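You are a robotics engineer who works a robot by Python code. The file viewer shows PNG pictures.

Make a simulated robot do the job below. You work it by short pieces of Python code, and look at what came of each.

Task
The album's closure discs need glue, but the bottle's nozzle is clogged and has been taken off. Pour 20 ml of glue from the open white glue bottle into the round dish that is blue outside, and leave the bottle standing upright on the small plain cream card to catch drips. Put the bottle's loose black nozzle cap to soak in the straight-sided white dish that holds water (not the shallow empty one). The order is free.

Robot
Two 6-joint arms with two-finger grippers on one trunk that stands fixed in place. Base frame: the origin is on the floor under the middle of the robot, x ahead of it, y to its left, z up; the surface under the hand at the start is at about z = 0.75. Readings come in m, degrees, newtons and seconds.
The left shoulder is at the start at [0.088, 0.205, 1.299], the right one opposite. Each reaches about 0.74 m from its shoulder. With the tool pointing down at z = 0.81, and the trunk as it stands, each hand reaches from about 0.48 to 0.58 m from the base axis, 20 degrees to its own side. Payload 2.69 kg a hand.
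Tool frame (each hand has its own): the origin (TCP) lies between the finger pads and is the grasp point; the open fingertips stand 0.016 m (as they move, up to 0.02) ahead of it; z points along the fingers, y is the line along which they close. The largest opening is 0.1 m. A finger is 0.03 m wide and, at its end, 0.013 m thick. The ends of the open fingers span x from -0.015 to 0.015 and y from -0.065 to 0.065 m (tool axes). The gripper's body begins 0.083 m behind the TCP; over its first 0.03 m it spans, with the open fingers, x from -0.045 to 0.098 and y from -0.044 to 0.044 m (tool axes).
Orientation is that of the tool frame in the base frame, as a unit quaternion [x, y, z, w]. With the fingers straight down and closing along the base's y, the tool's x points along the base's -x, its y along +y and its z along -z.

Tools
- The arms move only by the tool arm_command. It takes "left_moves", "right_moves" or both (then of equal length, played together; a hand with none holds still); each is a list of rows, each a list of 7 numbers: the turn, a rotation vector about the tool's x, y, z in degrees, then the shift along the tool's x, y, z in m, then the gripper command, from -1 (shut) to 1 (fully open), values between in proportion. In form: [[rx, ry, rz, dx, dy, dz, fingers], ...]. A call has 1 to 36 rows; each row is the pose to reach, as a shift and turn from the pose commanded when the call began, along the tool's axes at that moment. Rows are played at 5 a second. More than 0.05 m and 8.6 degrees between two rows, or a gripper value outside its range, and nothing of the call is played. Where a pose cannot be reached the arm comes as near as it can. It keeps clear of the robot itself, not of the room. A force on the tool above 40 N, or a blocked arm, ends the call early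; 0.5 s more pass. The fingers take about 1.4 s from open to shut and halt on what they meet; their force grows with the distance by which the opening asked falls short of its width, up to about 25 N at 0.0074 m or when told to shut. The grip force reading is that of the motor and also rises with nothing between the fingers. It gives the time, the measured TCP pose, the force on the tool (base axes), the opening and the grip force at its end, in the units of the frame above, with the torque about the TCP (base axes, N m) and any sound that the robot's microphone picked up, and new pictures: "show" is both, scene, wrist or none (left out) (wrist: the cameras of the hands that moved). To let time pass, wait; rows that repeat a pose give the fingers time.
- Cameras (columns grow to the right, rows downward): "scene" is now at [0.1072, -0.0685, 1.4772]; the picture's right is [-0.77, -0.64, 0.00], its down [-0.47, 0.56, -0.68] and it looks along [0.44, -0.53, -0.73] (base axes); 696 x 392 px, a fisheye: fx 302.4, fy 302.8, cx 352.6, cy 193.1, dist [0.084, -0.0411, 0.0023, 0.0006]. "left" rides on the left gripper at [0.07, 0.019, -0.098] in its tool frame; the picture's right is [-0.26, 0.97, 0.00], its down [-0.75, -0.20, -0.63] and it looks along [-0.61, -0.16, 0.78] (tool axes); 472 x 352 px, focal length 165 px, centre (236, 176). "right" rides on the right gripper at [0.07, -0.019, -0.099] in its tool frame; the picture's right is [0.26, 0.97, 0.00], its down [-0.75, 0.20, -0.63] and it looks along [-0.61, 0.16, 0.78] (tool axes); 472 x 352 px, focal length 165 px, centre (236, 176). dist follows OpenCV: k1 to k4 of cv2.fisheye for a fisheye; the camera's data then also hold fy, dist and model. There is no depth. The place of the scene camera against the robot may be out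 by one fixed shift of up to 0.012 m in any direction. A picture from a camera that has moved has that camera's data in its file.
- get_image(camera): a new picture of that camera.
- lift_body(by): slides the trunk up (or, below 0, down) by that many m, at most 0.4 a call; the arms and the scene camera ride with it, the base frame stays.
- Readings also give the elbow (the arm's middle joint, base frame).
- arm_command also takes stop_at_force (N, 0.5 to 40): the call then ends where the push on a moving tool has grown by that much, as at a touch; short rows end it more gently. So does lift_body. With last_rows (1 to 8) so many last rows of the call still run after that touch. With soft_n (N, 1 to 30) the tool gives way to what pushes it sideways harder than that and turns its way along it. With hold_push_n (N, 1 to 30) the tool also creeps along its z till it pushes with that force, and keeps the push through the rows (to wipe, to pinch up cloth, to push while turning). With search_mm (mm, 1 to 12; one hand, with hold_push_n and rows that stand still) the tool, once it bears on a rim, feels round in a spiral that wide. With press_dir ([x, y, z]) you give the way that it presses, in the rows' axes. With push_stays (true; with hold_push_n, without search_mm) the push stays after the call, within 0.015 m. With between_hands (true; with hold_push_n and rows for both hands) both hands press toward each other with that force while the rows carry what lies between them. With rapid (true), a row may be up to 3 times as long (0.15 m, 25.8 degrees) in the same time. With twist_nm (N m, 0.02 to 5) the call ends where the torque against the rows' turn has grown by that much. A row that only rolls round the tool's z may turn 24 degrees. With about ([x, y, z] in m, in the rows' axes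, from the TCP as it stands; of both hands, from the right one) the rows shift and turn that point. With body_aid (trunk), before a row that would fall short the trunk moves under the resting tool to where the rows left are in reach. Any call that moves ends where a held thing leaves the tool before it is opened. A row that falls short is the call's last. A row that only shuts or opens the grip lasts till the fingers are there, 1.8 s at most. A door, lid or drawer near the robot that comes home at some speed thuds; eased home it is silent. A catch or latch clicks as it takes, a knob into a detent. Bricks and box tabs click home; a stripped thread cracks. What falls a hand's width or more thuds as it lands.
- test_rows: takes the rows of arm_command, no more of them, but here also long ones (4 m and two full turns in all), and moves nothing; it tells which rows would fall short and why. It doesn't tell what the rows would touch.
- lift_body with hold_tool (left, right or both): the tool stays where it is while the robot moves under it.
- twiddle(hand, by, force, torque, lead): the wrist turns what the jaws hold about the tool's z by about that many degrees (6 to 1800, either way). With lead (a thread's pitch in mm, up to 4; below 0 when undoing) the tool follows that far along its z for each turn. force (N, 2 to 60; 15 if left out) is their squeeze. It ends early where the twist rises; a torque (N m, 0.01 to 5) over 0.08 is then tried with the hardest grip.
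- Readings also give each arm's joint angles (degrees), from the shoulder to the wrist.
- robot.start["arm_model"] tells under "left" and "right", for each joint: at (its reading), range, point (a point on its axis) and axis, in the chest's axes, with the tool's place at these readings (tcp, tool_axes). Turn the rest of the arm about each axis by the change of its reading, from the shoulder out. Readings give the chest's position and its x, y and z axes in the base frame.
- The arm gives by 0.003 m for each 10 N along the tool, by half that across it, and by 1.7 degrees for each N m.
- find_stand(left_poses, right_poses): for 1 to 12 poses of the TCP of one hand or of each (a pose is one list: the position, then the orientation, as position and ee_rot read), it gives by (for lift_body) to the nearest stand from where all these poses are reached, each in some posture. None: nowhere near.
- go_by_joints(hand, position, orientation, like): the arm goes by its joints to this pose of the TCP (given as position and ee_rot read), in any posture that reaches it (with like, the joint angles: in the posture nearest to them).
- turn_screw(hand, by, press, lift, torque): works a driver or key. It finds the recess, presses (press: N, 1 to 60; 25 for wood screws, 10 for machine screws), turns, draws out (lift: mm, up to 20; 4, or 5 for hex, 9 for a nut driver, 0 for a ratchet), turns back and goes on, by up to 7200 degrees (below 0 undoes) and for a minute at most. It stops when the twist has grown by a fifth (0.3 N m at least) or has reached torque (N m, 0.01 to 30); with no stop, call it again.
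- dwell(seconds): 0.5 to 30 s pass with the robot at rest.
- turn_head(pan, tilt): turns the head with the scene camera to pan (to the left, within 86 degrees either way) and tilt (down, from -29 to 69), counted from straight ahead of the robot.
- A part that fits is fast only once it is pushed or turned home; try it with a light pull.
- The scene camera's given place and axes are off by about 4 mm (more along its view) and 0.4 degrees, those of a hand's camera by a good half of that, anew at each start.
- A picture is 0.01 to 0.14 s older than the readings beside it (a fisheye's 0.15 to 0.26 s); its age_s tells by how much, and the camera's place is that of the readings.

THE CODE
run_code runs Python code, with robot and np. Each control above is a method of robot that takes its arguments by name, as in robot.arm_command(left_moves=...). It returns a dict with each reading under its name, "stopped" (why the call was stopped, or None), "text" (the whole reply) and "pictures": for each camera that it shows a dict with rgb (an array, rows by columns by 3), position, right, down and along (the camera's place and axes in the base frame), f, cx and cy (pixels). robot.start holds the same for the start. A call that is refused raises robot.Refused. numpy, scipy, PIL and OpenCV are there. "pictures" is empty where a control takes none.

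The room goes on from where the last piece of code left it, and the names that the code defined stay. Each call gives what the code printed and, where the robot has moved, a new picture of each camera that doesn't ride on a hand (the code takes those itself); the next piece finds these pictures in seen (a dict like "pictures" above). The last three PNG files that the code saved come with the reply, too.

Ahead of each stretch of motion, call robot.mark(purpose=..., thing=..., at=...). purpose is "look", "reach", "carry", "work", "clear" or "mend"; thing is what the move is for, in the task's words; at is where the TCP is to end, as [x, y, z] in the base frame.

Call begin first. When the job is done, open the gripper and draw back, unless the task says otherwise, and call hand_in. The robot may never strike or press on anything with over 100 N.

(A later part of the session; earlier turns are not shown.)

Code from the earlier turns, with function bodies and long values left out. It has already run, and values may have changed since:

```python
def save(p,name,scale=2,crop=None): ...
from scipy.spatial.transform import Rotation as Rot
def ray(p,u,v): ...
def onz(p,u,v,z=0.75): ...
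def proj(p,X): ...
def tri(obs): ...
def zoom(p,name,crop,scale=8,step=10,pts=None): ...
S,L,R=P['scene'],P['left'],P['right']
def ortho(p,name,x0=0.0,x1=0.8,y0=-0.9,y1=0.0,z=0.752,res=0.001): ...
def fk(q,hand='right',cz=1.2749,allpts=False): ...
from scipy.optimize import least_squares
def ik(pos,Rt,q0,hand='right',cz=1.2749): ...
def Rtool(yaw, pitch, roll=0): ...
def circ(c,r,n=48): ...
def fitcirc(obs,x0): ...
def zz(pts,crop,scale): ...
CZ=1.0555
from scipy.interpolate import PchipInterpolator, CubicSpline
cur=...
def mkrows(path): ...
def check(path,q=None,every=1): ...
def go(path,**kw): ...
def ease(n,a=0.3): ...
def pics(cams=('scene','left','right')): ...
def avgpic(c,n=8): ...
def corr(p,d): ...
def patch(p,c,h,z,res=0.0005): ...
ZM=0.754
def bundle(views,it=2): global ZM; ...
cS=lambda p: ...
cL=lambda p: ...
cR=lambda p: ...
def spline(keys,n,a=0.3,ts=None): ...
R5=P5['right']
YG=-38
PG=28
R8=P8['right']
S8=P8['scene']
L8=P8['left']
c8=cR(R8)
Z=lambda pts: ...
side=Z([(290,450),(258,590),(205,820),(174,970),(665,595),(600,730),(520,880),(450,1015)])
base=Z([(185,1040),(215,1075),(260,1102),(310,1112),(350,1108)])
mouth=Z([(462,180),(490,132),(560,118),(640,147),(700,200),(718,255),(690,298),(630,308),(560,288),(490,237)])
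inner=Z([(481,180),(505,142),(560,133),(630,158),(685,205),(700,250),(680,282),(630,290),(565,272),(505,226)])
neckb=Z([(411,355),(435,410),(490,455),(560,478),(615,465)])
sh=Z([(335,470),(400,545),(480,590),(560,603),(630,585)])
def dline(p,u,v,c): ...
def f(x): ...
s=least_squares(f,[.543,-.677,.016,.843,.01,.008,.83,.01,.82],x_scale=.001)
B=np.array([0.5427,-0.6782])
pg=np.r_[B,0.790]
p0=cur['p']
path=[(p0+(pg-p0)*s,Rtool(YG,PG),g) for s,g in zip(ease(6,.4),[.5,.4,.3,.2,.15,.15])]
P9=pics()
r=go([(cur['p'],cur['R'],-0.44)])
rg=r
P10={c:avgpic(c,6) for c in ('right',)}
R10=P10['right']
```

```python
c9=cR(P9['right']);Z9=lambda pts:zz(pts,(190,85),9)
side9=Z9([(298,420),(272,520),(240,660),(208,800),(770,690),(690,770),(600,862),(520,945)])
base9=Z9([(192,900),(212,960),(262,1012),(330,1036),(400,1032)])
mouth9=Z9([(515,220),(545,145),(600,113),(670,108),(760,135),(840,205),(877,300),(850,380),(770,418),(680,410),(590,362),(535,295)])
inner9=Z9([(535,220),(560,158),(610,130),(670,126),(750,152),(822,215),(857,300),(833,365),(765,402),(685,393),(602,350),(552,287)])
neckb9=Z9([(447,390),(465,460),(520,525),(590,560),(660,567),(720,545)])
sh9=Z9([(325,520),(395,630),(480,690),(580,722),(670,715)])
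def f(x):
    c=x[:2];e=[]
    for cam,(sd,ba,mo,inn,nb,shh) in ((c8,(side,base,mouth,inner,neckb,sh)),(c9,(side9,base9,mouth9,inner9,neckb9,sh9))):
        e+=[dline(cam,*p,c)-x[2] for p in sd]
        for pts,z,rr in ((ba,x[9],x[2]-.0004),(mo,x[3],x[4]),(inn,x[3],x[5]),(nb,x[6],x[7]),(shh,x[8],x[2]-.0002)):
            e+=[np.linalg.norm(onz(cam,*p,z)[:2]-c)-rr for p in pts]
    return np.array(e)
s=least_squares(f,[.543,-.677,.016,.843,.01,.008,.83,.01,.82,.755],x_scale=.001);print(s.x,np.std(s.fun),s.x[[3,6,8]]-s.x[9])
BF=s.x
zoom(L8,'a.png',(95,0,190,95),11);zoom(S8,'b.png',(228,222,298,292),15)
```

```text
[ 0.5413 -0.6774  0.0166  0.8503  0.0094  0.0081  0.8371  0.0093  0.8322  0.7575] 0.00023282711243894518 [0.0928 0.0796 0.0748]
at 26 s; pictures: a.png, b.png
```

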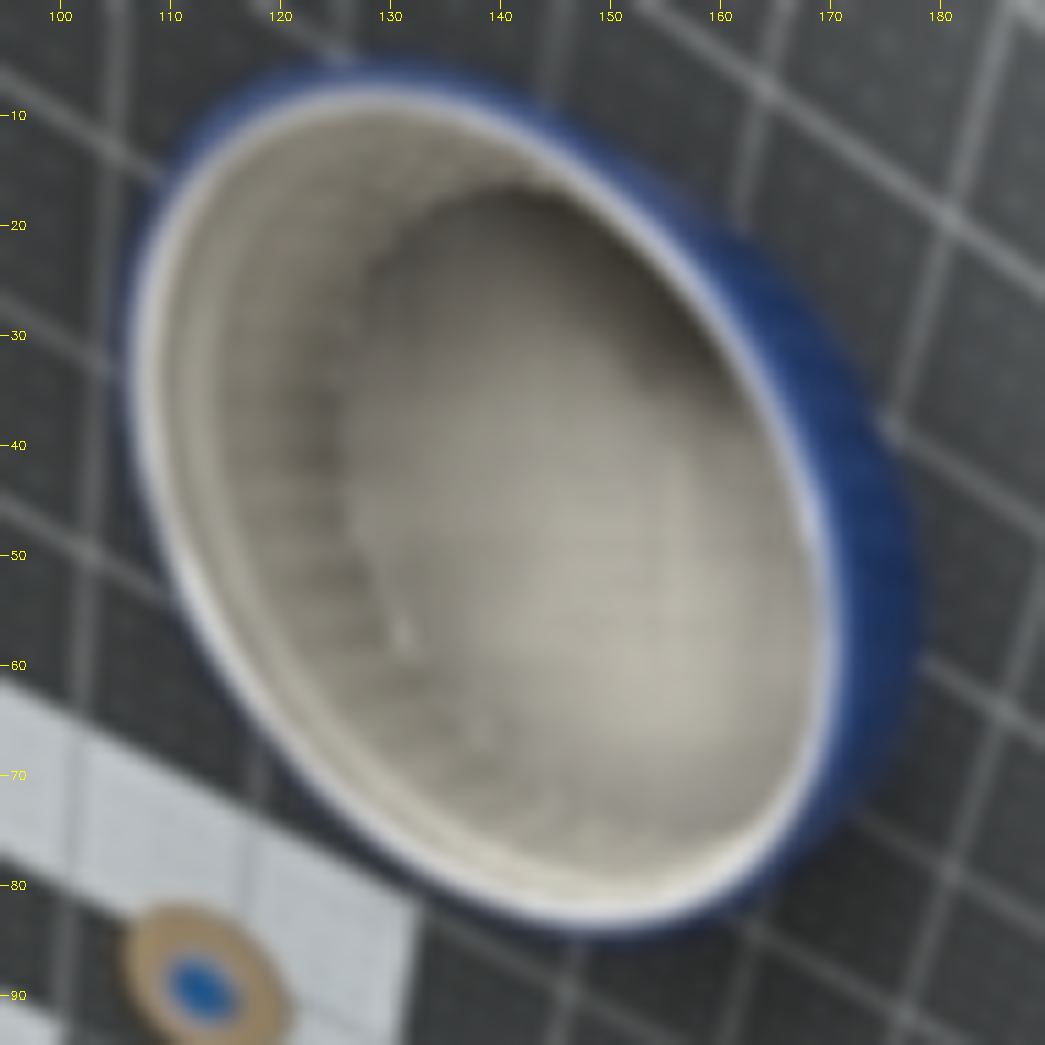

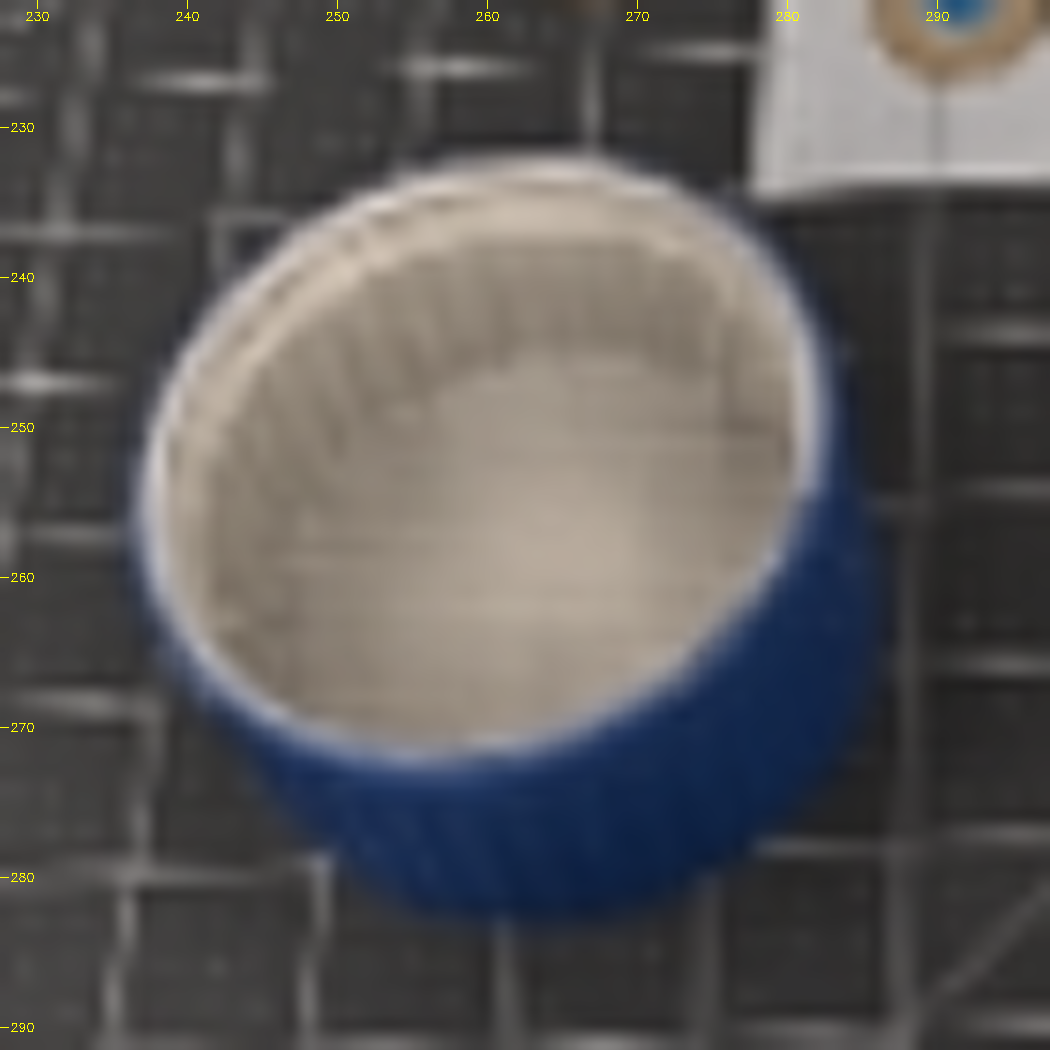

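```python
ZL=lambda p:zz(p,(95,0),11);ZS=lambda p:zz(p,(228,222),15);Z5=lambda p:zz(p,(370,35),10)
rimL=ZL([(128,370),(165,200),(260,110),(380,82),(540,135),(700,285),(810,470),(848,660),(810,810),(720,900),(600,928),(420,873),(265,735),(165,550)])
rimS=ZS([(140,500),(205,310),(370,195),(560,158),(730,215),(828,400),(780,580),(640,715),(440,772),(270,735),(170,630)])
rim5=Z5([(541,640),(570,440),(660,270),(790,158),(940,116),(1010,968),(850,1015),(700,970),(590,830)])
rim,e=fitcirc([(cL(L8),rimL),(cS(S8),rimS),(cR(R5),rim5)],[.42,-.18,.8,.043]);print(rim,e)
flL=ZL([(520,185),(430,205),(365,280),(340,450),(360,550),(420,660),(510,755),(620,820),(700,835)])
flS=ZS([(430,392),(540,355),(620,355),(700,382),(340,460)])
fl5=Z5([(640,447),(685,530),(703,620),(700,720),(675,810),(645,890)])
flo,e=fitcirc([(cL(L8),flL),(cS(S8),flS),(cR(R5),fl5)],[.42,-.18,.76,.035]);print(flo,e)
def retained(tilts,Ri=.0154,rn=.0081,zb=.002,zs=.0765,zn=.081,H=.0945,head=0):
    z=np.linspace(zb,H,600);rr=np.interp(z,[zb,zs,zn,H],[Ri,Ri,rn,rn]);out=[]
    for t in np.radians(tilts):
        # height = z cos t + s sin t, s across the bottle (up side positive)
        lev=H*np.cos(t)-rn*np.sin(t)+head
        sm=np.clip((lev-z*np.cos(t))/np.sin(t)/rr,-1,1)
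        A=rr**2*(np.pi/2+np.arcsin(sm)+sm*np.sqrt(1-sm**2));out.append(A.mean()*(H-zb)*1e6)
    return np.array(out)
T=np.array([1,40,50,60,65,70,72,74,76,78,80,82,84,86,88,90,95,100])
print(T);print(retained(T).round(1));print(retained(T,head=.001).round(1));print(retained(T,head=.003).round(1))
```

```text
[ 0.4235 -0.1843  0.8011  0.0433] 0.0005751829522959804
[ 0.4235 -0.1844  0.7636  0.0374] 0.0007697746415814399
[  1  40  50  60  65  70  72  74  76  78  80  82  84  86  88  90  95 100]
[60.2 58.8 57.3 54.3 51.8 48.2 46.1 43.6 40.3 36.3 32.  27.5 23.  18.5 14.3 10.3  2.7  0.6]
[60.3 59.1 57.9 55.2 53.  49.6 47.8 45.5 42.5 38.7 34.4 30.  25.4 20.9 16.6 12.4  4.   1.1]
[60.3 59.6 58.9 56.8 55.  52.3 50.8 48.9 46.5 43.3 39.3 35.  30.5 26.  21.5 17.1  7.5  2.6]
at 26 s; pictures: none, as the robot has not moved
```

```python
DC=np.array([0.4235,-0.1843]);ZR=0.802
Rg=Rot.from_quat(rg['right_ee_rot']).as_matrix();pgm=np.array(rg['right_position'])
ut=Rg.T@np.array([0,0,1.]);mt=Rg.T@(np.array([.5416,-.6780,.8500])-pgm)
yt=np.array([0,1.,0]);yt-=ut*(yt@ut);yt/=np.linalg.norm(yt);at=np.cross(ut,yt)
Bt=np.stack([at,-yt,ut],1)   # bottle frame in the tool: ahead, left, up
print(ut,mt,np.linalg.det(Bt))
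def Rpour(h,th,psi):
    return (Rot.from_euler('ZYZ',[h,th,-90+psi],degrees=True)).as_matrix()@Bt.T
def pourpose(h,th,psi,lip):
    Rm=Rpour(h,th,psi);u=Rm@ut;dn=np.array([0,0,-1.])+u*u[2]
    hv=np.array([np.cos(np.radians(h)),np.sin(np.radians(h)),0])
    dn=dn/np.linalg.norm(dn) if th>1 else hv
    return np.array(lip)-0.0085*dn-Rm@mt,Rm
aa=np.linspace(0,2*np.pi,24)
bot=np.array([mt-ut*d+rr*(np.cos(t)*at+np.sin(t)*yt) for d,rr in [(0,.01),(.006,.011)]+[(d,.0168) for d in np.linspace(.016,.095,20)] for t in aa])
fing=np.array([[x,sg*(y+(-z+.0)*.2),z] for x in(-.015,0,.015) for sg in(1,-1) for y in(.015,.031) for z in np.linspace(-.085,.02,22)])
body=np.array([[x,y,z] for x in np.linspace(-.045,.098,8) for y in np.linspace(-.044,.044,5) for z in(-.083,-.113)])
def clear(p,Rm):
    out=[]
    for c in (bot,fing,body):
        X=c@Rm.T+p;rr=np.hypot(*(X[:,:2]-DC).T)
        d=np.hypot(np.maximum(abs(rr-.0425)-.003,0),np.maximum(X[:,2]-ZR,0));out+=[d.min(),X[:,2].min()-ZM]
    return np.array(out).round(3)
for h in (140,160,175):
  for psi in (35,50):
    print('h',h,'psi',psi)
    hv=np.array([np.cos(np.radians(h)),np.sin(np.radians(h))])
    q=np.array([3,57,0,124,-118,50,-60.])
    for th,lz in ((40,.855),(60,.84),(75,.83),(85,.824),(100,.82)):
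        p,Rm=pourpose(h,th,psi,np.r_[DC-.008*hv,lz]);q,e=ik(p,Rm,q,cz=CZ)
        print(' ',th,p.round(3),q.round(0),round(e,4),clear(p,Rm),'elb',fk(q,cz=CZ,allpts=True)[2][3].round(2),'cam',(p+Rm@[.07,-.019,-.099]).round(3))
```

```text
[ 0.8838 -0.0018 -0.4679] [ 0.0524  0.0005 -0.0284] 0.9999999999999998
h 140 psi 35
  40 [ 0.464 -0.218  0.814] [  16.   44.    0.   96. -101.   76.  -92.] 0.0 [0.    0.023 0.    0.024 0.065 0.071] elb [ 0.17 -0.41  0.86] cam [ 0.384 -0.224  0.907]
  60 [ 0.472 -0.225  0.817] [  12.   45.    0.  107. -114.   68.  -95.] 0.0 [0.006 0.031 0.    0.027 0.054 0.078] elb [ 0.15 -0.41  0.86] cam [ 0.371 -0.212  0.885]
  75 [ 0.475 -0.228  0.822] [   9.   45.    0.  115. -125.   63.  -96.] 0.0 [0.009 0.043 0.002 0.034 0.04  0.081] elb [ 0.14 -0.41  0.86] cam [ 0.363 -0.206  0.865]
  85 [ 0.476 -0.228  0.826] [   6.   44.    0.  120. -134.   60.  -98.] 0.0 [0.011 0.053 0.006 0.036 0.03  0.063] elb [ 0.13 -0.41  0.85] cam [ 0.358 -0.202  0.852]
  100 [ 0.474 -0.226  0.838] [   2.   41.    0.  127. -148.   56. -102.] 0.0 [0.015 0.06  0.013 0.047 0.022 0.042] elb [ 0.11 -0.4   0.84] cam [ 0.354 -0.199  0.835]
h 140 psi 50
  40 [ 0.463 -0.218  0.814] [  25.   41.    0.   89. -104.   94.  -99.] 0.0 [0.    0.023 0.    0.026 0.077 0.088] elb [ 0.22 -0.39  0.88] cam [ 0.396 -0.226  0.916]
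  60 [ 0.472 -0.225  0.817] [  22.   43.    0.  103. -117.   88.  -99.] 0.0 [0.006 0.031 0.    0.029 0.068 0.1  ] elb [ 0.2  -0.4   0.87] cam [ 0.38  -0.212  0.897]
  75 [ 0.475 -0.228  0.822] [  19.   42.    0.  114. -129.   85. -100.] 0.0 [0.009 0.043 0.006 0.034 0.053 0.093] elb [ 0.19 -0.4   0.86] cam [ 0.369 -0.204  0.879]
  85 [ 0.476 -0.228  0.826] [  16.   41.    0.  121. -138.   83. -101.] 0.0 [0.011 0.053 0.01  0.036 0.042 0.076] elb [ 0.17 -0.39  0.86] cam [ 0.363 -0.198  0.866]
  100 [ 0.474 -0.226  0.838] [  12.   36.    0.  130. -153.   81. -106.] 0.0 [0.015 0.06  0.017 0.047 0.03  0.055] elb [ 0.16 -0.38  0.83] cam [ 0.356 -0.193  0.849]
h 160 psi 35
  40 [ 0.473 -0.202  0.814] [  26.   38.    0.   81.  -98.   91. -114.] 0.0 [0.    0.023 0.    0.024 0.065 0.071] elb [ 0.22 -0.38  0.87] cam [ 0.4   -0.235  0.907]
  60 [ 0.483 -0.206  0.817] [  20.   40.    0.   92. -103.   78. -121.] 0.0 [0.006 0.031 0.    0.027 0.054 0.078] elb [ 0.19 -0.39  0.86] cam [ 0.384 -0.229  0.885]
  75 [ 0.487 -0.207  0.822] [  15.   41.    0.  100. -107.   67. -127.] 0.0 [0.009 0.043 0.002 0.034 0.04  0.081] elb [ 0.17 -0.4   0.85] cam [ 0.374 -0.225  0.865]
  85 [ 0.487 -0.207  0.826] [  11.   41.    0.  104. -110.   60. -132.] 0.0 [0.011 0.053 0.006 0.036 0.03  0.063] elb [ 0.15 -0.4   0.85] cam [ 0.368 -0.223  0.852]
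  100 [ 0.485 -0.207  0.838] [   6.   41.    0.  110. -115.   48. -139.] 0.0 [0.015 0.06  0.013 0.047 0.022 0.042] elb [ 0.13 -0.4   0.84] cam [ 0.363 -0.221  0.835]
h 160 psi 50
  40 [ 0.473 -0.202  0.814] [  34.   35.    0.   74. -107.  106. -120.] 0.0 [0.    0.023 0.    0.026 0.077 0.088] elb [ 0.26 -0.36  0.88] cam [ 0.412 -0.233  0.916]
  60 [ 0.483 -0.206  0.817] [  28.   38.    0.   90. -112.   94. -123.] 0.0 [0.006 0.031 0.    0.029 0.068 0.1  ] elb [ 0.23 -0.38  0.87] cam [ 0.392 -0.226  0.897]
  75 [ 0.487 -0.207  0.822] [  23.   40.    0.  101. -118.   85. -125.] 0.0 [0.009 0.043 0.006 0.034 0.053 0.093] elb [ 0.21 -0.39  0.87] cam [ 0.379 -0.221  0.879]
  85 [ 0.487 -0.208  0.826] [  19.   40.    0.  108. -123.   78. -126.] 0.0 [0.011 0.053 0.01  0.036 0.042 0.076] elb [ 0.19 -0.39  0.86] cam [ 0.372 -0.218  0.866]
  100 [ 0.485 -0.207  0.838] [  12.   41.    0.  118. -131.   68. -128.] 0.0 [0.015 0.06  0.017 0.047 0.03  0.055] elb [ 0.16 -0.4   0.85] cam [ 0.363 -0.215  0.849]
h 175 psi 35
  40 [ 0.476 -0.189  0.814] [  34.   34.    0.   69. -100.  103. -128.] 0.0 [0.    0.023 0.    0.024 0.065 0.071] elb [ 0.26 -0.35  0.88] cam [ 0.414 -0.239  0.907]
  60 [ 0.487 -0.19   0.817] [  27.   36.    0.   81. -100.   89. -137.] 0.0 [0.006 0.031 0.    0.027 0.054 0.078] elb [ 0.23 -0.37  0.86] cam [ 0.396 -0.238  0.885]
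  75 [ 0.491 -0.19   0.822] [  21.   37.    0.   89. -100.   77. -145.] 0.0 [0.009 0.043 0.002 0.034 0.04  0.081] elb [ 0.2  -0.38  0.85] cam [ 0.386 -0.237  0.865]
  85 [ 0.491 -0.19   0.826] [  17.   38.    0.   94.  -99.   69. -151.] 0.0 [0.011 0.053 0.006 0.036 0.03  0.063] elb [ 0.18 -0.38  0.85] cam [ 0.38  -0.236  0.852]
  100 [ 0.489 -0.19   0.838] [  11.   38.    0.   99.  -97.   56. -163.] 0.0 [0.015 0.06  0.013 0.047 0.022 0.042] elb [ 0.15 -0.39  0.84] cam [ 0.375 -0.236  0.835]
h 175 psi 50
  40 [ 0.476 -0.189  0.814] [  41.   31.    0.   64. -112.  114. -136.] 0.0 [0.    0.023 0.    0.026 0.077 0.088] elb [ 0.29 -0.33  0.9 ] cam [ 0.425 -0.234  0.916]
  60 [ 0.487 -0.19   0.817] [  34.   34.    0.   81. -112.  101. -139.] 0.0 [0.006 0.031 0.    0.029 0.068 0.1  ] elb [ 0.26 -0.35  0.88] cam [ 0.404 -0.232  0.897]
  75 [ 0.491 -0.19   0.822] [  27.   36.    0.   92. -113.   90. -142.] 0.0 [0.009 0.043 0.006 0.034 0.053 0.093] elb [ 0.23 -0.37  0.87] cam [ 0.39  -0.231  0.879]
  85 [ 0.491 -0.19   0.826] [  22.   38.    0.   99. -114.   81. -145.] 0.0 [0.011 0.053 0.01  0.036 0.042 0.076] elb [ 0.21 -0.38  0.86] cam [ 0.382 -0.231  0.866]
  100 [ 0.489 -0.19   0.838] [  15.   40.    0.  108. -116.   67. -150.] 0.0 [0.015 0.06  0.017 0.047 0.03  0.055] elb [ 0.17 -0.39  0.85] cam [ 0.373 -0.23   0.849]
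at 26 s; pictures: none, as the robot has not moved
```

```python
HP=160;PSI=45;hv=np.array([np.cos(np.radians(HP)),np.sin(np.radians(HP))])
LZ=PchipInterpolator([30,45,55,65,75,85,100,120],[.880,.868,.857,.846,.836,.829,.826,.826])
def pp(th,psi=PSI): return pourpose(HP,th,psi,np.r_[DC-.007*hv,float(LZ(th))])
for th in (45,55,65,75,85,100): print(th,pp(th)[0],clear(*pp(th)))
GB=-0.54
pe=pp(55)[0]
keys=[[*cur['p'],52,0,0],[.537,-.668,.828,54,0,0],[.515,-.52,.862,88,0,0],[.493,-.31,.862,133,8,4],[.480,-.215,.848,156,33,27],[*pe,HP,55,PSI]]
K=spline(keys,30,a=.13,ts=[0,.09,.33,.62,.84,1])
path=[(cur['p'],cur['R'],GB)]+[(k[:3],Rpour(*k[3:]),GB) for k in K]
check(path,every=2)
for (p,Rm,g) in path[18:]: print((p+Rm@mt).round(3),round(np.degrees(np.arccos((Rm@ut)[2]))),clear(p,Rm))
print(robot.test_rows(right_moves=mkrows(path))['text'])
```

```text
45 [ 0.4748 -0.203   0.8313] [0.011 0.041 0.    0.042 0.086 0.102]
55 [ 0.4801 -0.2049  0.8291] [0.015 0.041 0.003 0.04  0.079 0.103]
65 [ 0.4839 -0.2063  0.8278] [0.015 0.044 0.    0.04  0.068 0.105]
75 [ 0.486  -0.2071  0.828 ] [0.015 0.049 0.005 0.039 0.054 0.095]
85 [ 0.4865 -0.2072  0.8315] [0.015 0.058 0.009 0.041 0.042 0.077]
100 [ 0.484  -0.2063  0.8439] [0.021 0.066 0.018 0.053 0.031 0.056]
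0 [ 0.543 -0.678  0.79 ] [  27.   58.    0.   30. -121.   18.   -8.] 0.0 elb/wr [ 0.203 -0.444  0.938  0.4   -0.567  0.886]
2 [ 0.542 -0.678  0.8  ] [  26.   59.    0.   34. -125.   20.   -2.] 0.0 elb/wr [ 0.196 -0.449  0.941  0.399 -0.566  0.896]
4 [ 0.538 -0.67   0.825] [  22.   63.    0.   44. -128.   26.    7.] 0.0 elb/wr [ 0.178 -0.461  0.951  0.392 -0.563  0.921]
6 [ 0.532 -0.644  0.842] [  15.   67.    0.   55. -123.   28.    7.] 0.0 elb/wr [ 0.151 -0.473  0.957  0.376 -0.552  0.938]
8 [ 0.524 -0.593  0.855] [   7.   70.    0.   66. -107.   26.   -4.] 0.0 elb/wr [ 0.121 -0.482  0.964  0.353 -0.535  0.951]
10 [ 0.517 -0.535  0.862] [  1.  71.   0.  74. -89.  26. -22.] 0.0 elb/wr [ 0.102 -0.485  0.964  0.336 -0.518  0.958]
12 [ 0.51  -0.481  0.862] [ -1.  70.   0.  80. -77.  28. -37.] 0.0 elb/wr [ 0.094 -0.483  0.956  0.331 -0.501  0.958]
14 [ 0.504 -0.421  0.862] [ -1.  67.   0.  85. -73.  34. -49.] 0.0 elb/wr [ 0.096 -0.477  0.943  0.333 -0.48   0.958]
16 [ 0.499 -0.362  0.862] [  3.  63.   0.  88. -73.  43. -57.] 0.0 elb/wr [ 0.109 -0.467  0.925  0.344 -0.456  0.958]
18 [ 0.493 -0.313  0.862] [  7.  57.   0.  88. -76.  53. -64.] 0.0 elb/wr [ 0.129 -0.453  0.906  0.359 -0.434  0.959]
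20 [ 0.488 -0.271  0.86 ] [ 13.  52.   0.  87. -78.  64. -75.] 0.0 elb/wr [ 0.155 -0.435  0.89   0.381 -0.415  0.96 ]
22 [ 0.482 -0.234  0.854] [ 20.  46.   0.  83. -83.  77. -90.] 0.0 elb/wr [ 0.19  -0.412  0.881  0.411 -0.391  0.965]
24 [ 0.48  -0.214  0.848] [  25.   42.    0.   82.  -90.   86. -102.] 0.0 elb/wr [ 0.214 -0.395  0.88   0.431 -0.368  0.974]
26 [ 0.48  -0.208  0.84 ] [  28.   41.    0.   83.  -97.   91. -112.] 0.0 elb/wr [ 0.226 -0.387  0.881  0.437 -0.348  0.983]
28 [ 0.48  -0.205  0.832] [  28.   40.    0.   87. -104.   93. -118.] 0.0 elb/wr [ 0.23  -0.382  0.879  0.434 -0.33   0.988]
30 [ 0.48  -0.205  0.829] [  28.   39.    0.   88. -106.   93. -119.] 0.0 elb/wr [ 0.23  -0.381  0.878  0.432 -0.323  0.989]
[ 0.488 -0.308  0.921] 8 [0.092 0.07  0.082 0.082 0.135 0.102]
[ 0.483 -0.285  0.92 ] 10 [0.075 0.069 0.065 0.08  0.124 0.1  ]
[ 0.477 -0.263  0.918] 14 [0.058 0.067 0.049 0.077 0.115 0.098]
[ 0.469 -0.241  0.914] 18 [0.044 0.064 0.035 0.072 0.106 0.095]
[ 0.462 -0.223  0.909] 23 [0.033 0.061 0.024 0.068 0.098 0.094]
[ 0.455 -0.209  0.904] 29 [0.027 0.058 0.017 0.063 0.093 0.094]
[ 0.45  -0.202  0.898] 34 [0.025 0.055 0.013 0.058 0.091 0.095]
[ 0.446 -0.197  0.891] 39 [0.023 0.052 0.011 0.054 0.089 0.096]
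[ 0.442 -0.193  0.883] 44 [0.021 0.049 0.008 0.049 0.087 0.098]
[ 0.439 -0.191  0.875] 49 [0.019 0.045 0.003 0.045 0.084 0.1  ]
[ 0.436 -0.189  0.869] 52 [0.017 0.043 0.003 0.042 0.081 0.102]
[ 0.435 -0.189  0.865] 54 [0.015 0.042 0.004 0.041 0.08  0.103]
[ 0.435 -0.188  0.864] 55 [0.015 0.041 0.003 0.04  0.079 0.103]
rows 31 max step 0.0304 10.24
every row is in reach
at 26 s; pictures: scene
```

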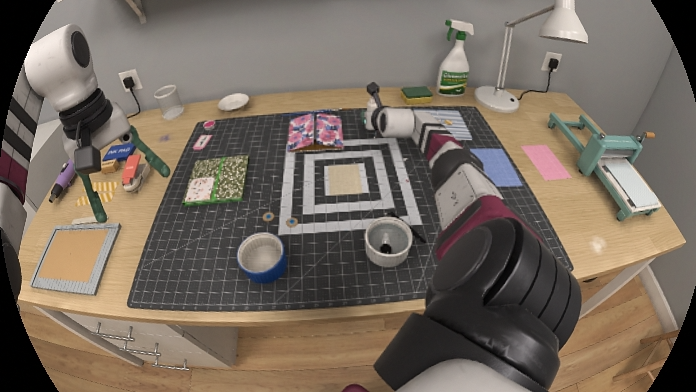

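```python
LZ=PchipInterpolator([30,45,55,65,75,85,100,120],[.890,.878,.867,.856,.844,.835,.828,.828])
for th in (45,55,60,65,70,75,80,85,100): print(th,pp(th)[0],clear(*pp(th)))
pe=pp(55)[0]
keys=[[*cur['p'],52,0,0],[.537,-.668,.828,55,0,0],[.515,-.52,.862,95,0,0],[.493,-.31,.864,140,8,6],[.480,-.215,.855,157,33,30],[*pe,HP,55,PSI]]
K=spline(keys,33,a=.11,ts=[0,.085,.31,.58,.82,1])
path=[(cur['p'],cur['R'],GB)]+[(k[:3],Rpour(*k[3:]),GB) for k in K]
t=robot.test_rows(right_moves=mkrows(path))['text'];print(t)
if 'fall short' not in t:
    robot.mark(purpose='carry',thing='white glue bottle',at=pe.tolist())
    r=go(path)
    Q={55:{c:avgpic(c,4) for c in ('scene','left','right')}}
    save(Q[55]['right'],'right.png',2.5);zoom(Q[55]['left'],'a.png',(50,0,200,130),8);zoom(Q[55]['scene'],'b.png',(200,170,330,300),8)
```

```text
45 [ 0.4748 -0.203   0.8413] [0.018 0.051 0.009 0.052 0.094 0.112]
55 [ 0.4801 -0.2049  0.8391] [0.023 0.051 0.008 0.05  0.088 0.113]
60 [ 0.4822 -0.2057  0.8384] [0.024 0.053 0.007 0.05  0.084 0.114]
65 [ 0.4839 -0.2063  0.8378] [0.024 0.054 0.004 0.05  0.078 0.115]
70 [ 0.4852 -0.2068  0.8367] [0.024 0.055 0.004 0.049 0.07  0.114]
75 [ 0.486  -0.2071  0.836 ] [0.022 0.057 0.007 0.047 0.062 0.103]
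80 [ 0.4865 -0.2072  0.8362] [0.021 0.06  0.009 0.047 0.054 0.092]
85 [ 0.4865 -0.2072  0.8375] [0.021 0.064 0.012 0.047 0.047 0.083]
100 [ 0.484  -0.2063  0.8459] [0.023 0.068 0.02  0.055 0.032 0.058]
rows 34 max step 0.0296 7.6
every row is in reach
rows 34 max step 0.0296 7.6
time_s: 33.1
right_position: [0.4816, -0.2054, 0.8396]
right_ee_rot: [0.359, 0.873, 0.33, -0.001]
right_contact_force: [-0.6, -0.4, -0.7]
right_torque: [0.02, -0.01, -0.01]
right_grip_width: 0.0293
right_finger_force: 18.3
right_joint angles: [29.4, 40.2, 0.0, 88.7, -105.4, 94.1, -117.7]
right_elbow: [0.2337, -0.3855, 0.882]
right joints allow a turn about the tool's z of: [290.0, -50.0]
chest position: [0.0003, -0.0004, 1.0559]
stopped None err [ 0.0015 -0.0005  0.0005] [ 0.136  -0.0093  0.2041]
at 33 s; pictures: scene, right.png, a.png, b.png
```

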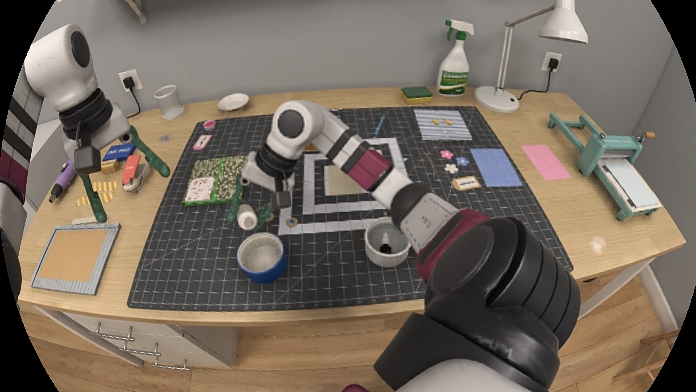

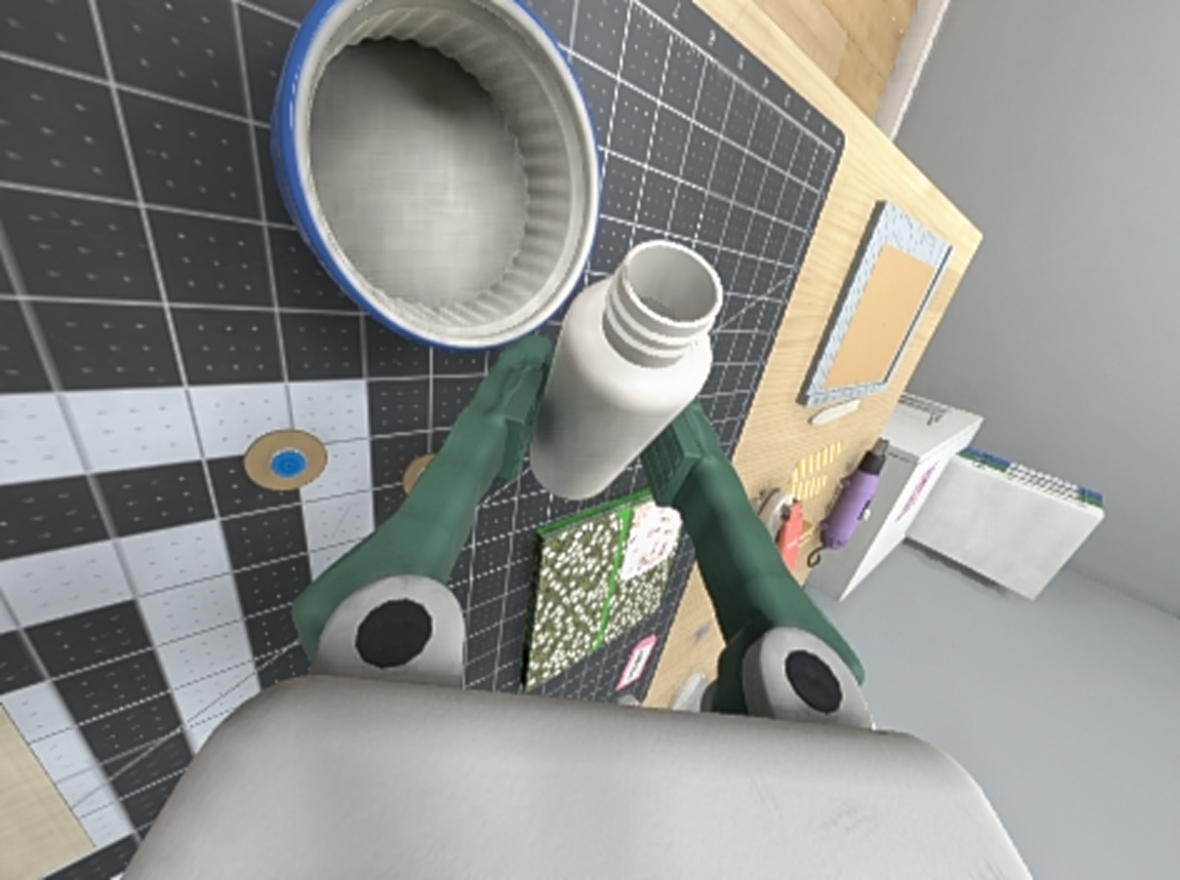

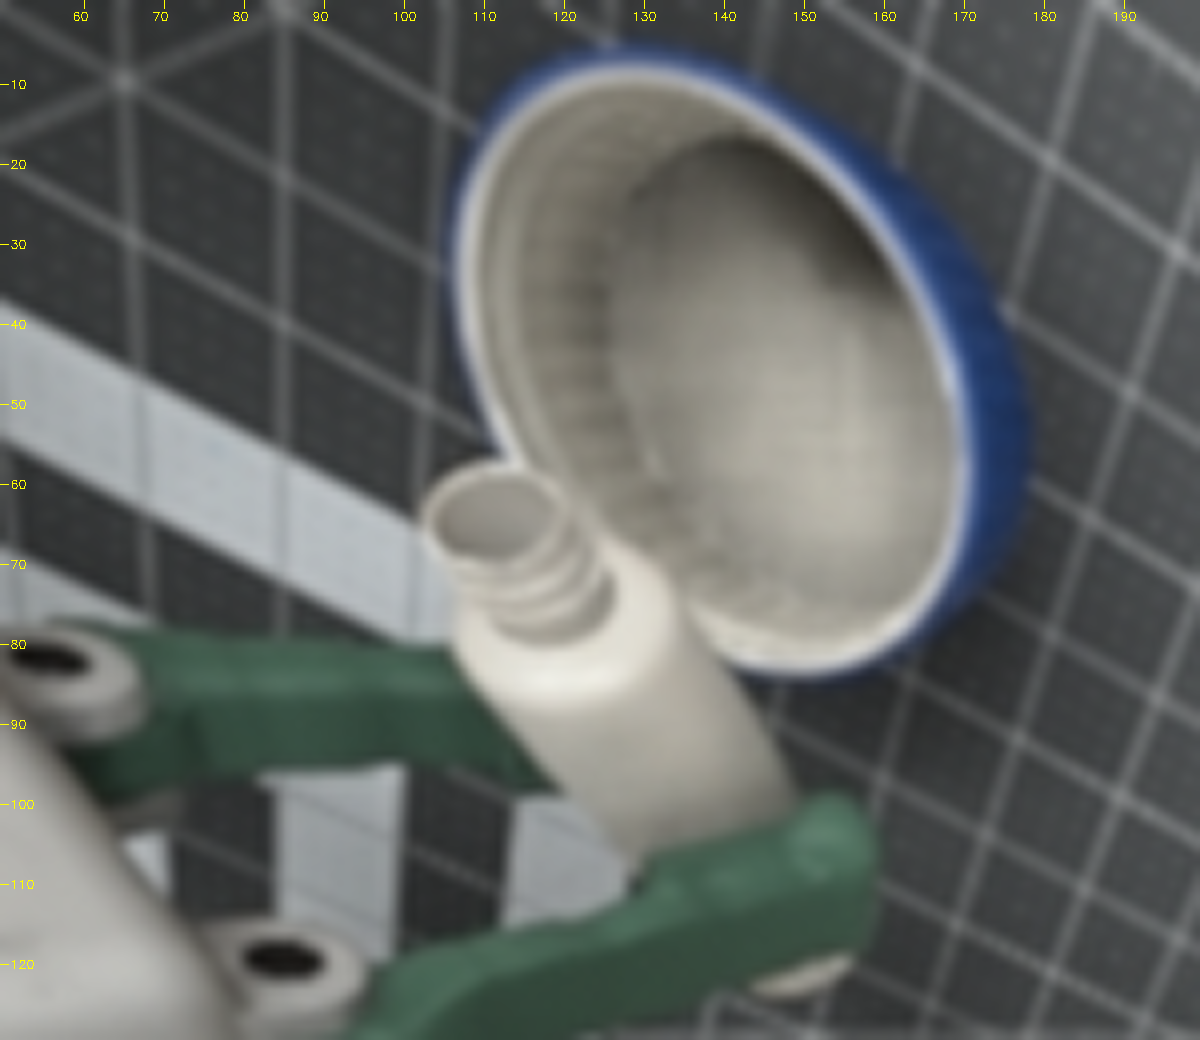

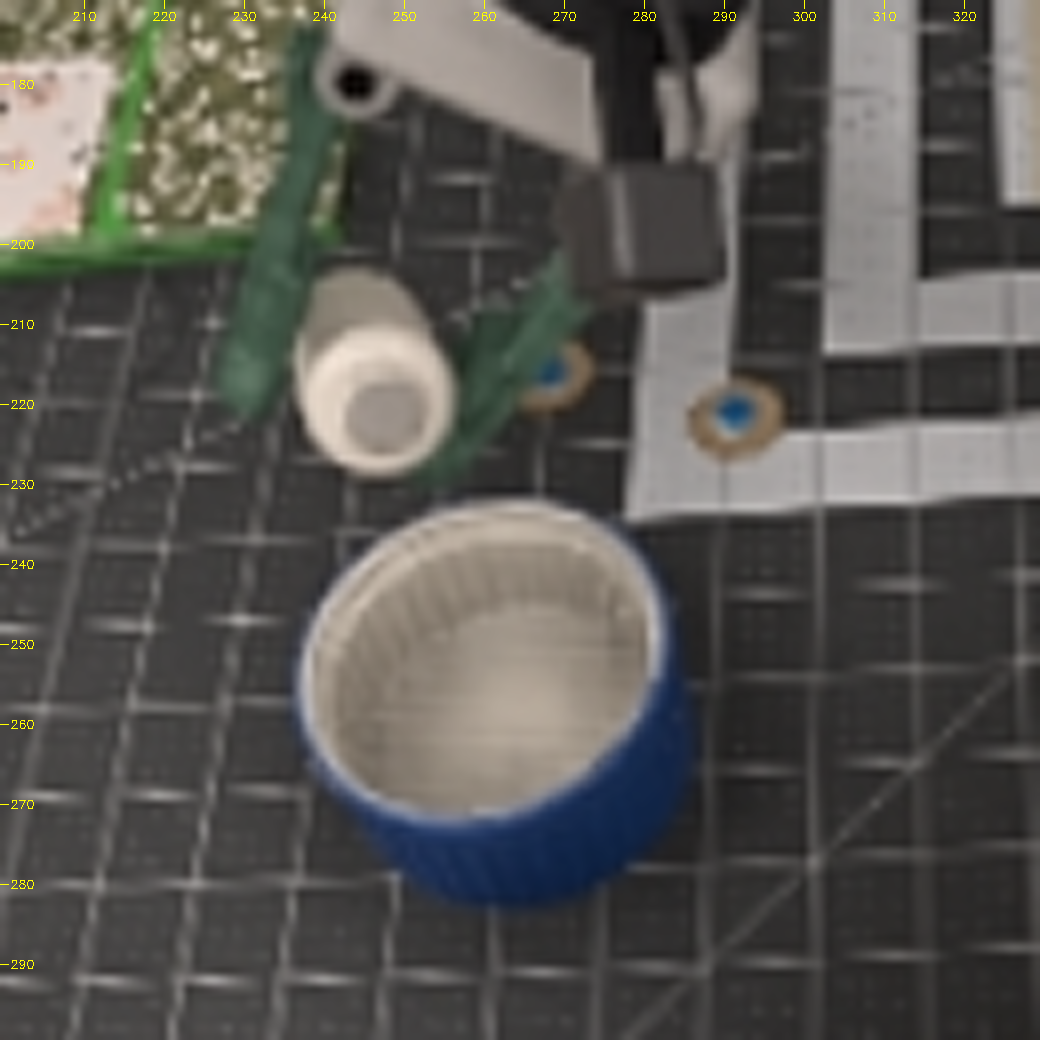

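```python
TH=55
def tiltof(r): return float(np.degrees(np.arccos((Rot.from_quat(r['right_ee_rot']).as_matrix()@ut)[2])))
FR=[]
def tip(th,n,hold=0,verbose=False):
    global TH
    path=[(*pp(TH+(th-TH)*s),GB) for s in list(ease(n,.25))+[1]*hold]
    import io,contextlib
    with contextlib.redirect_stdout(io.StringIO()):
        r=go(path,show='both')
    TH=th
    fr=dict(r['pictures']);fr['t']=r['time_s'];fr['th']=tiltof(r);fr['r']=r
    if 'left' not in fr: fr['left']=robot.get_image(camera='left')['pictures']['left']
    FR.append(fr);print('t',fr['t'],'tilt',round(fr['th'],2),r['stopped'],r['right_contact_force'],r['right_grip_width'])
    return fr
def showfr(fr):
    zoom(fr['right'],'a.png',(90,0,310,180),6);zoom(fr['left'],'b.png',(90,0,190,100),9);zoom(fr['scene'],'c.png',(215,195,305,290),9)
robot.mark(purpose='work',thing='white glue bottle',at=pp(84)[0].tolist())
fr=tip(68,7);showfr(fr)
```

```text
t 35.0 tilt 68.14 None [0.1, -0.3, 0.0] 0.0293
at 35 s; pictures: scene, a.png, b.png, c.png
```

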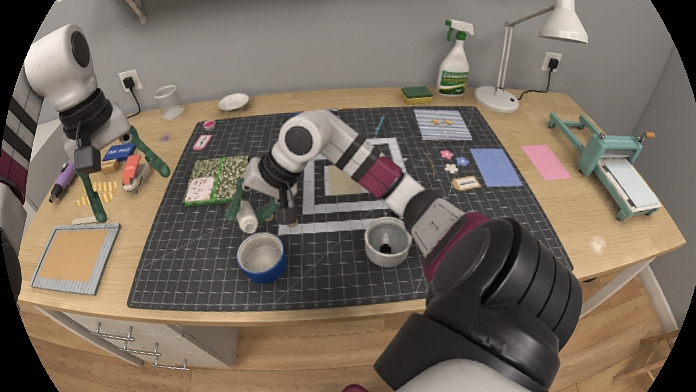

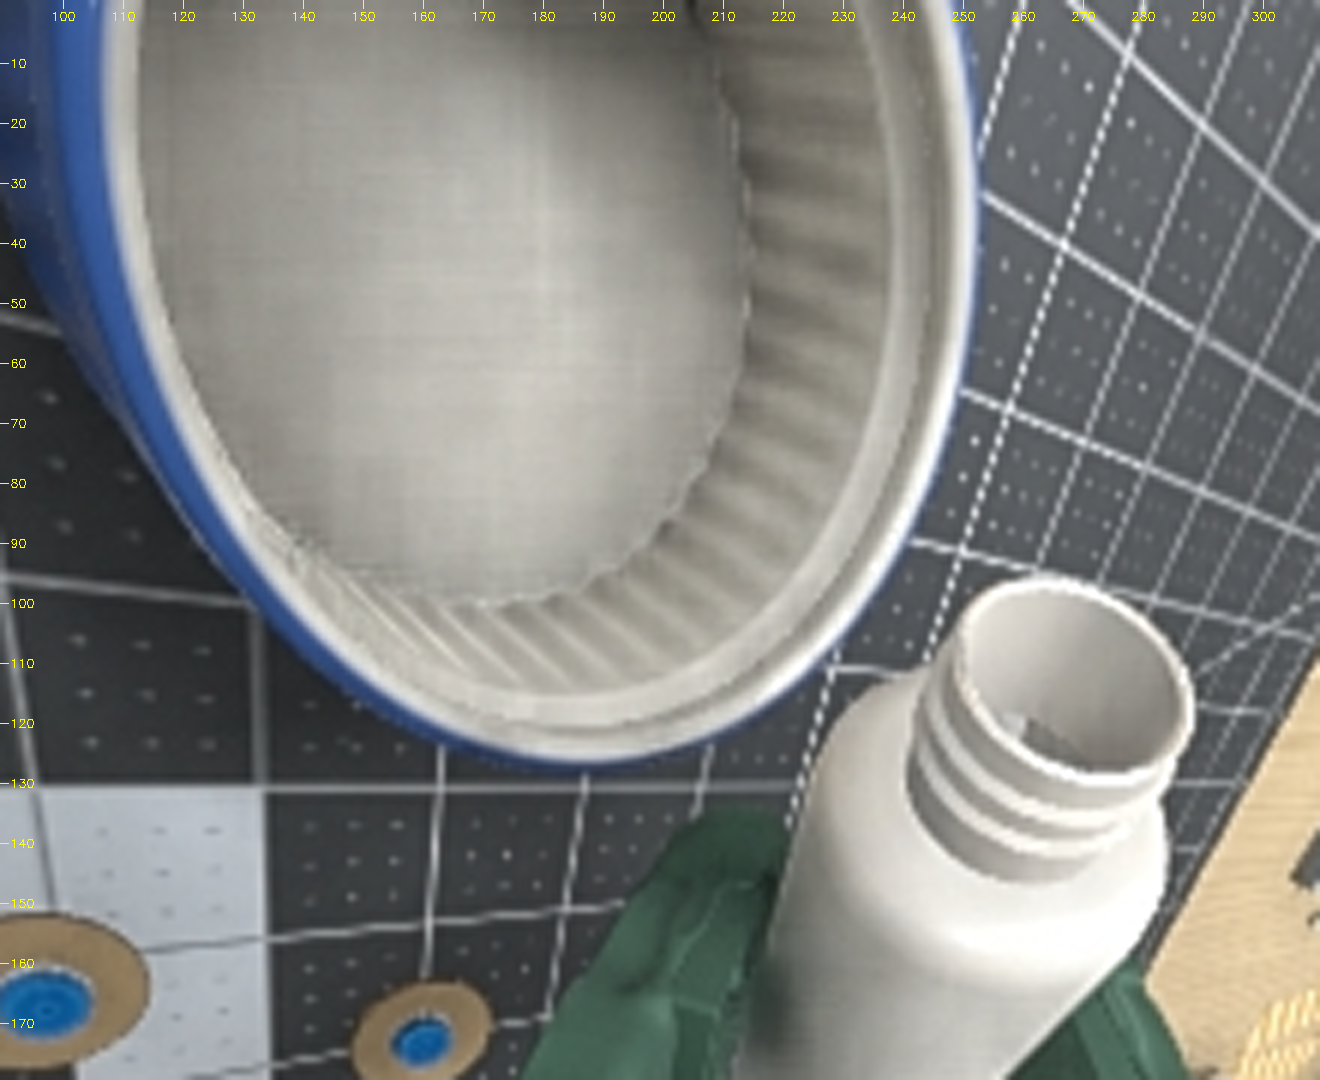

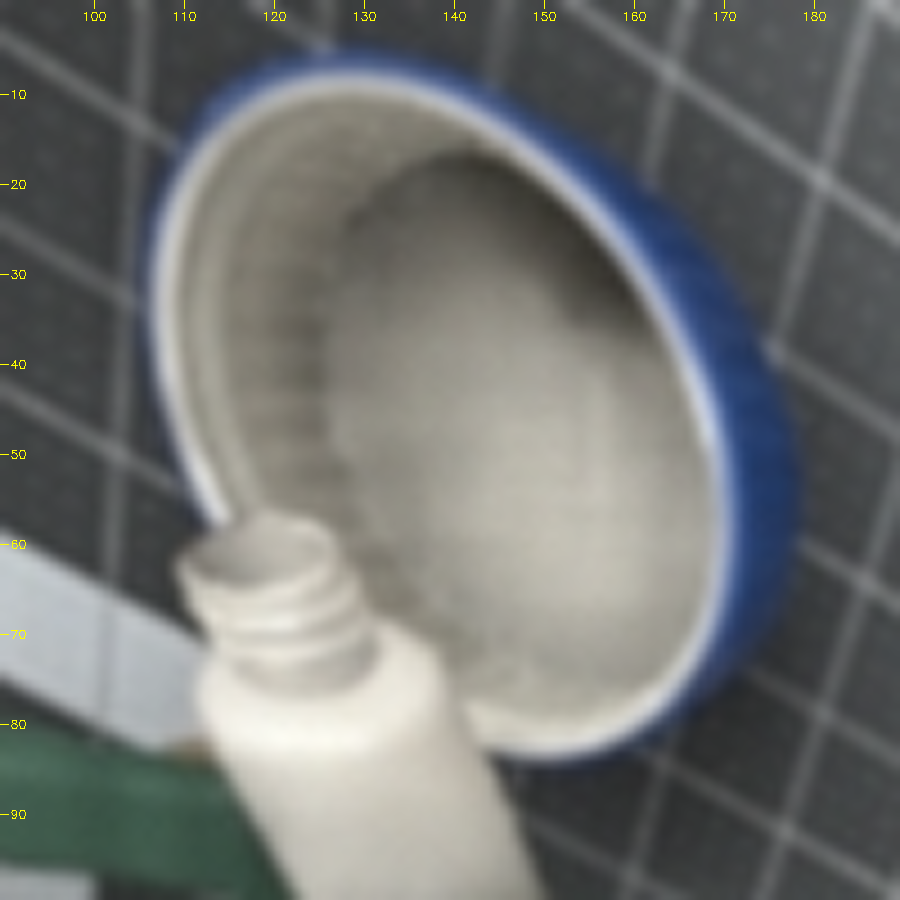

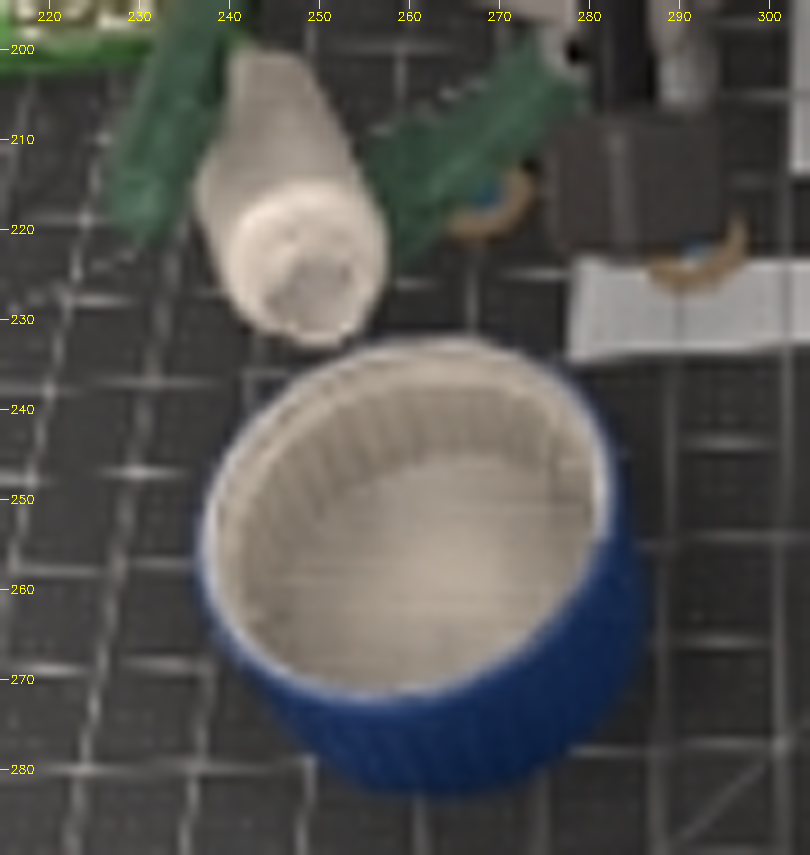

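```python
Q[68]={c:avgpic(c,8) for c in ('scene','left','right')}
def zoomc(p,name,crop,scale,lo,hi,pts=None):
    q=dict(p);im=p.get('rgbf',p['rgb']).astype(float);q['rgb']=np.clip((im-lo)/(hi-lo)*255,0,255).astype(np.uint8);zoom(q,name,crop,scale,pts=pts)
zoomc(Q[68]['right'],'a.png',(240,90,295,140),20,110,240)
zoom(Q[68]['right'],'b.png',(190,85,305,210),9)
zoomc(Q[55]['right'],'c.png',(240,90,295,140),20,110,240)
```

```text
at 38 s; pictures: a.png, b.png, c.png
```

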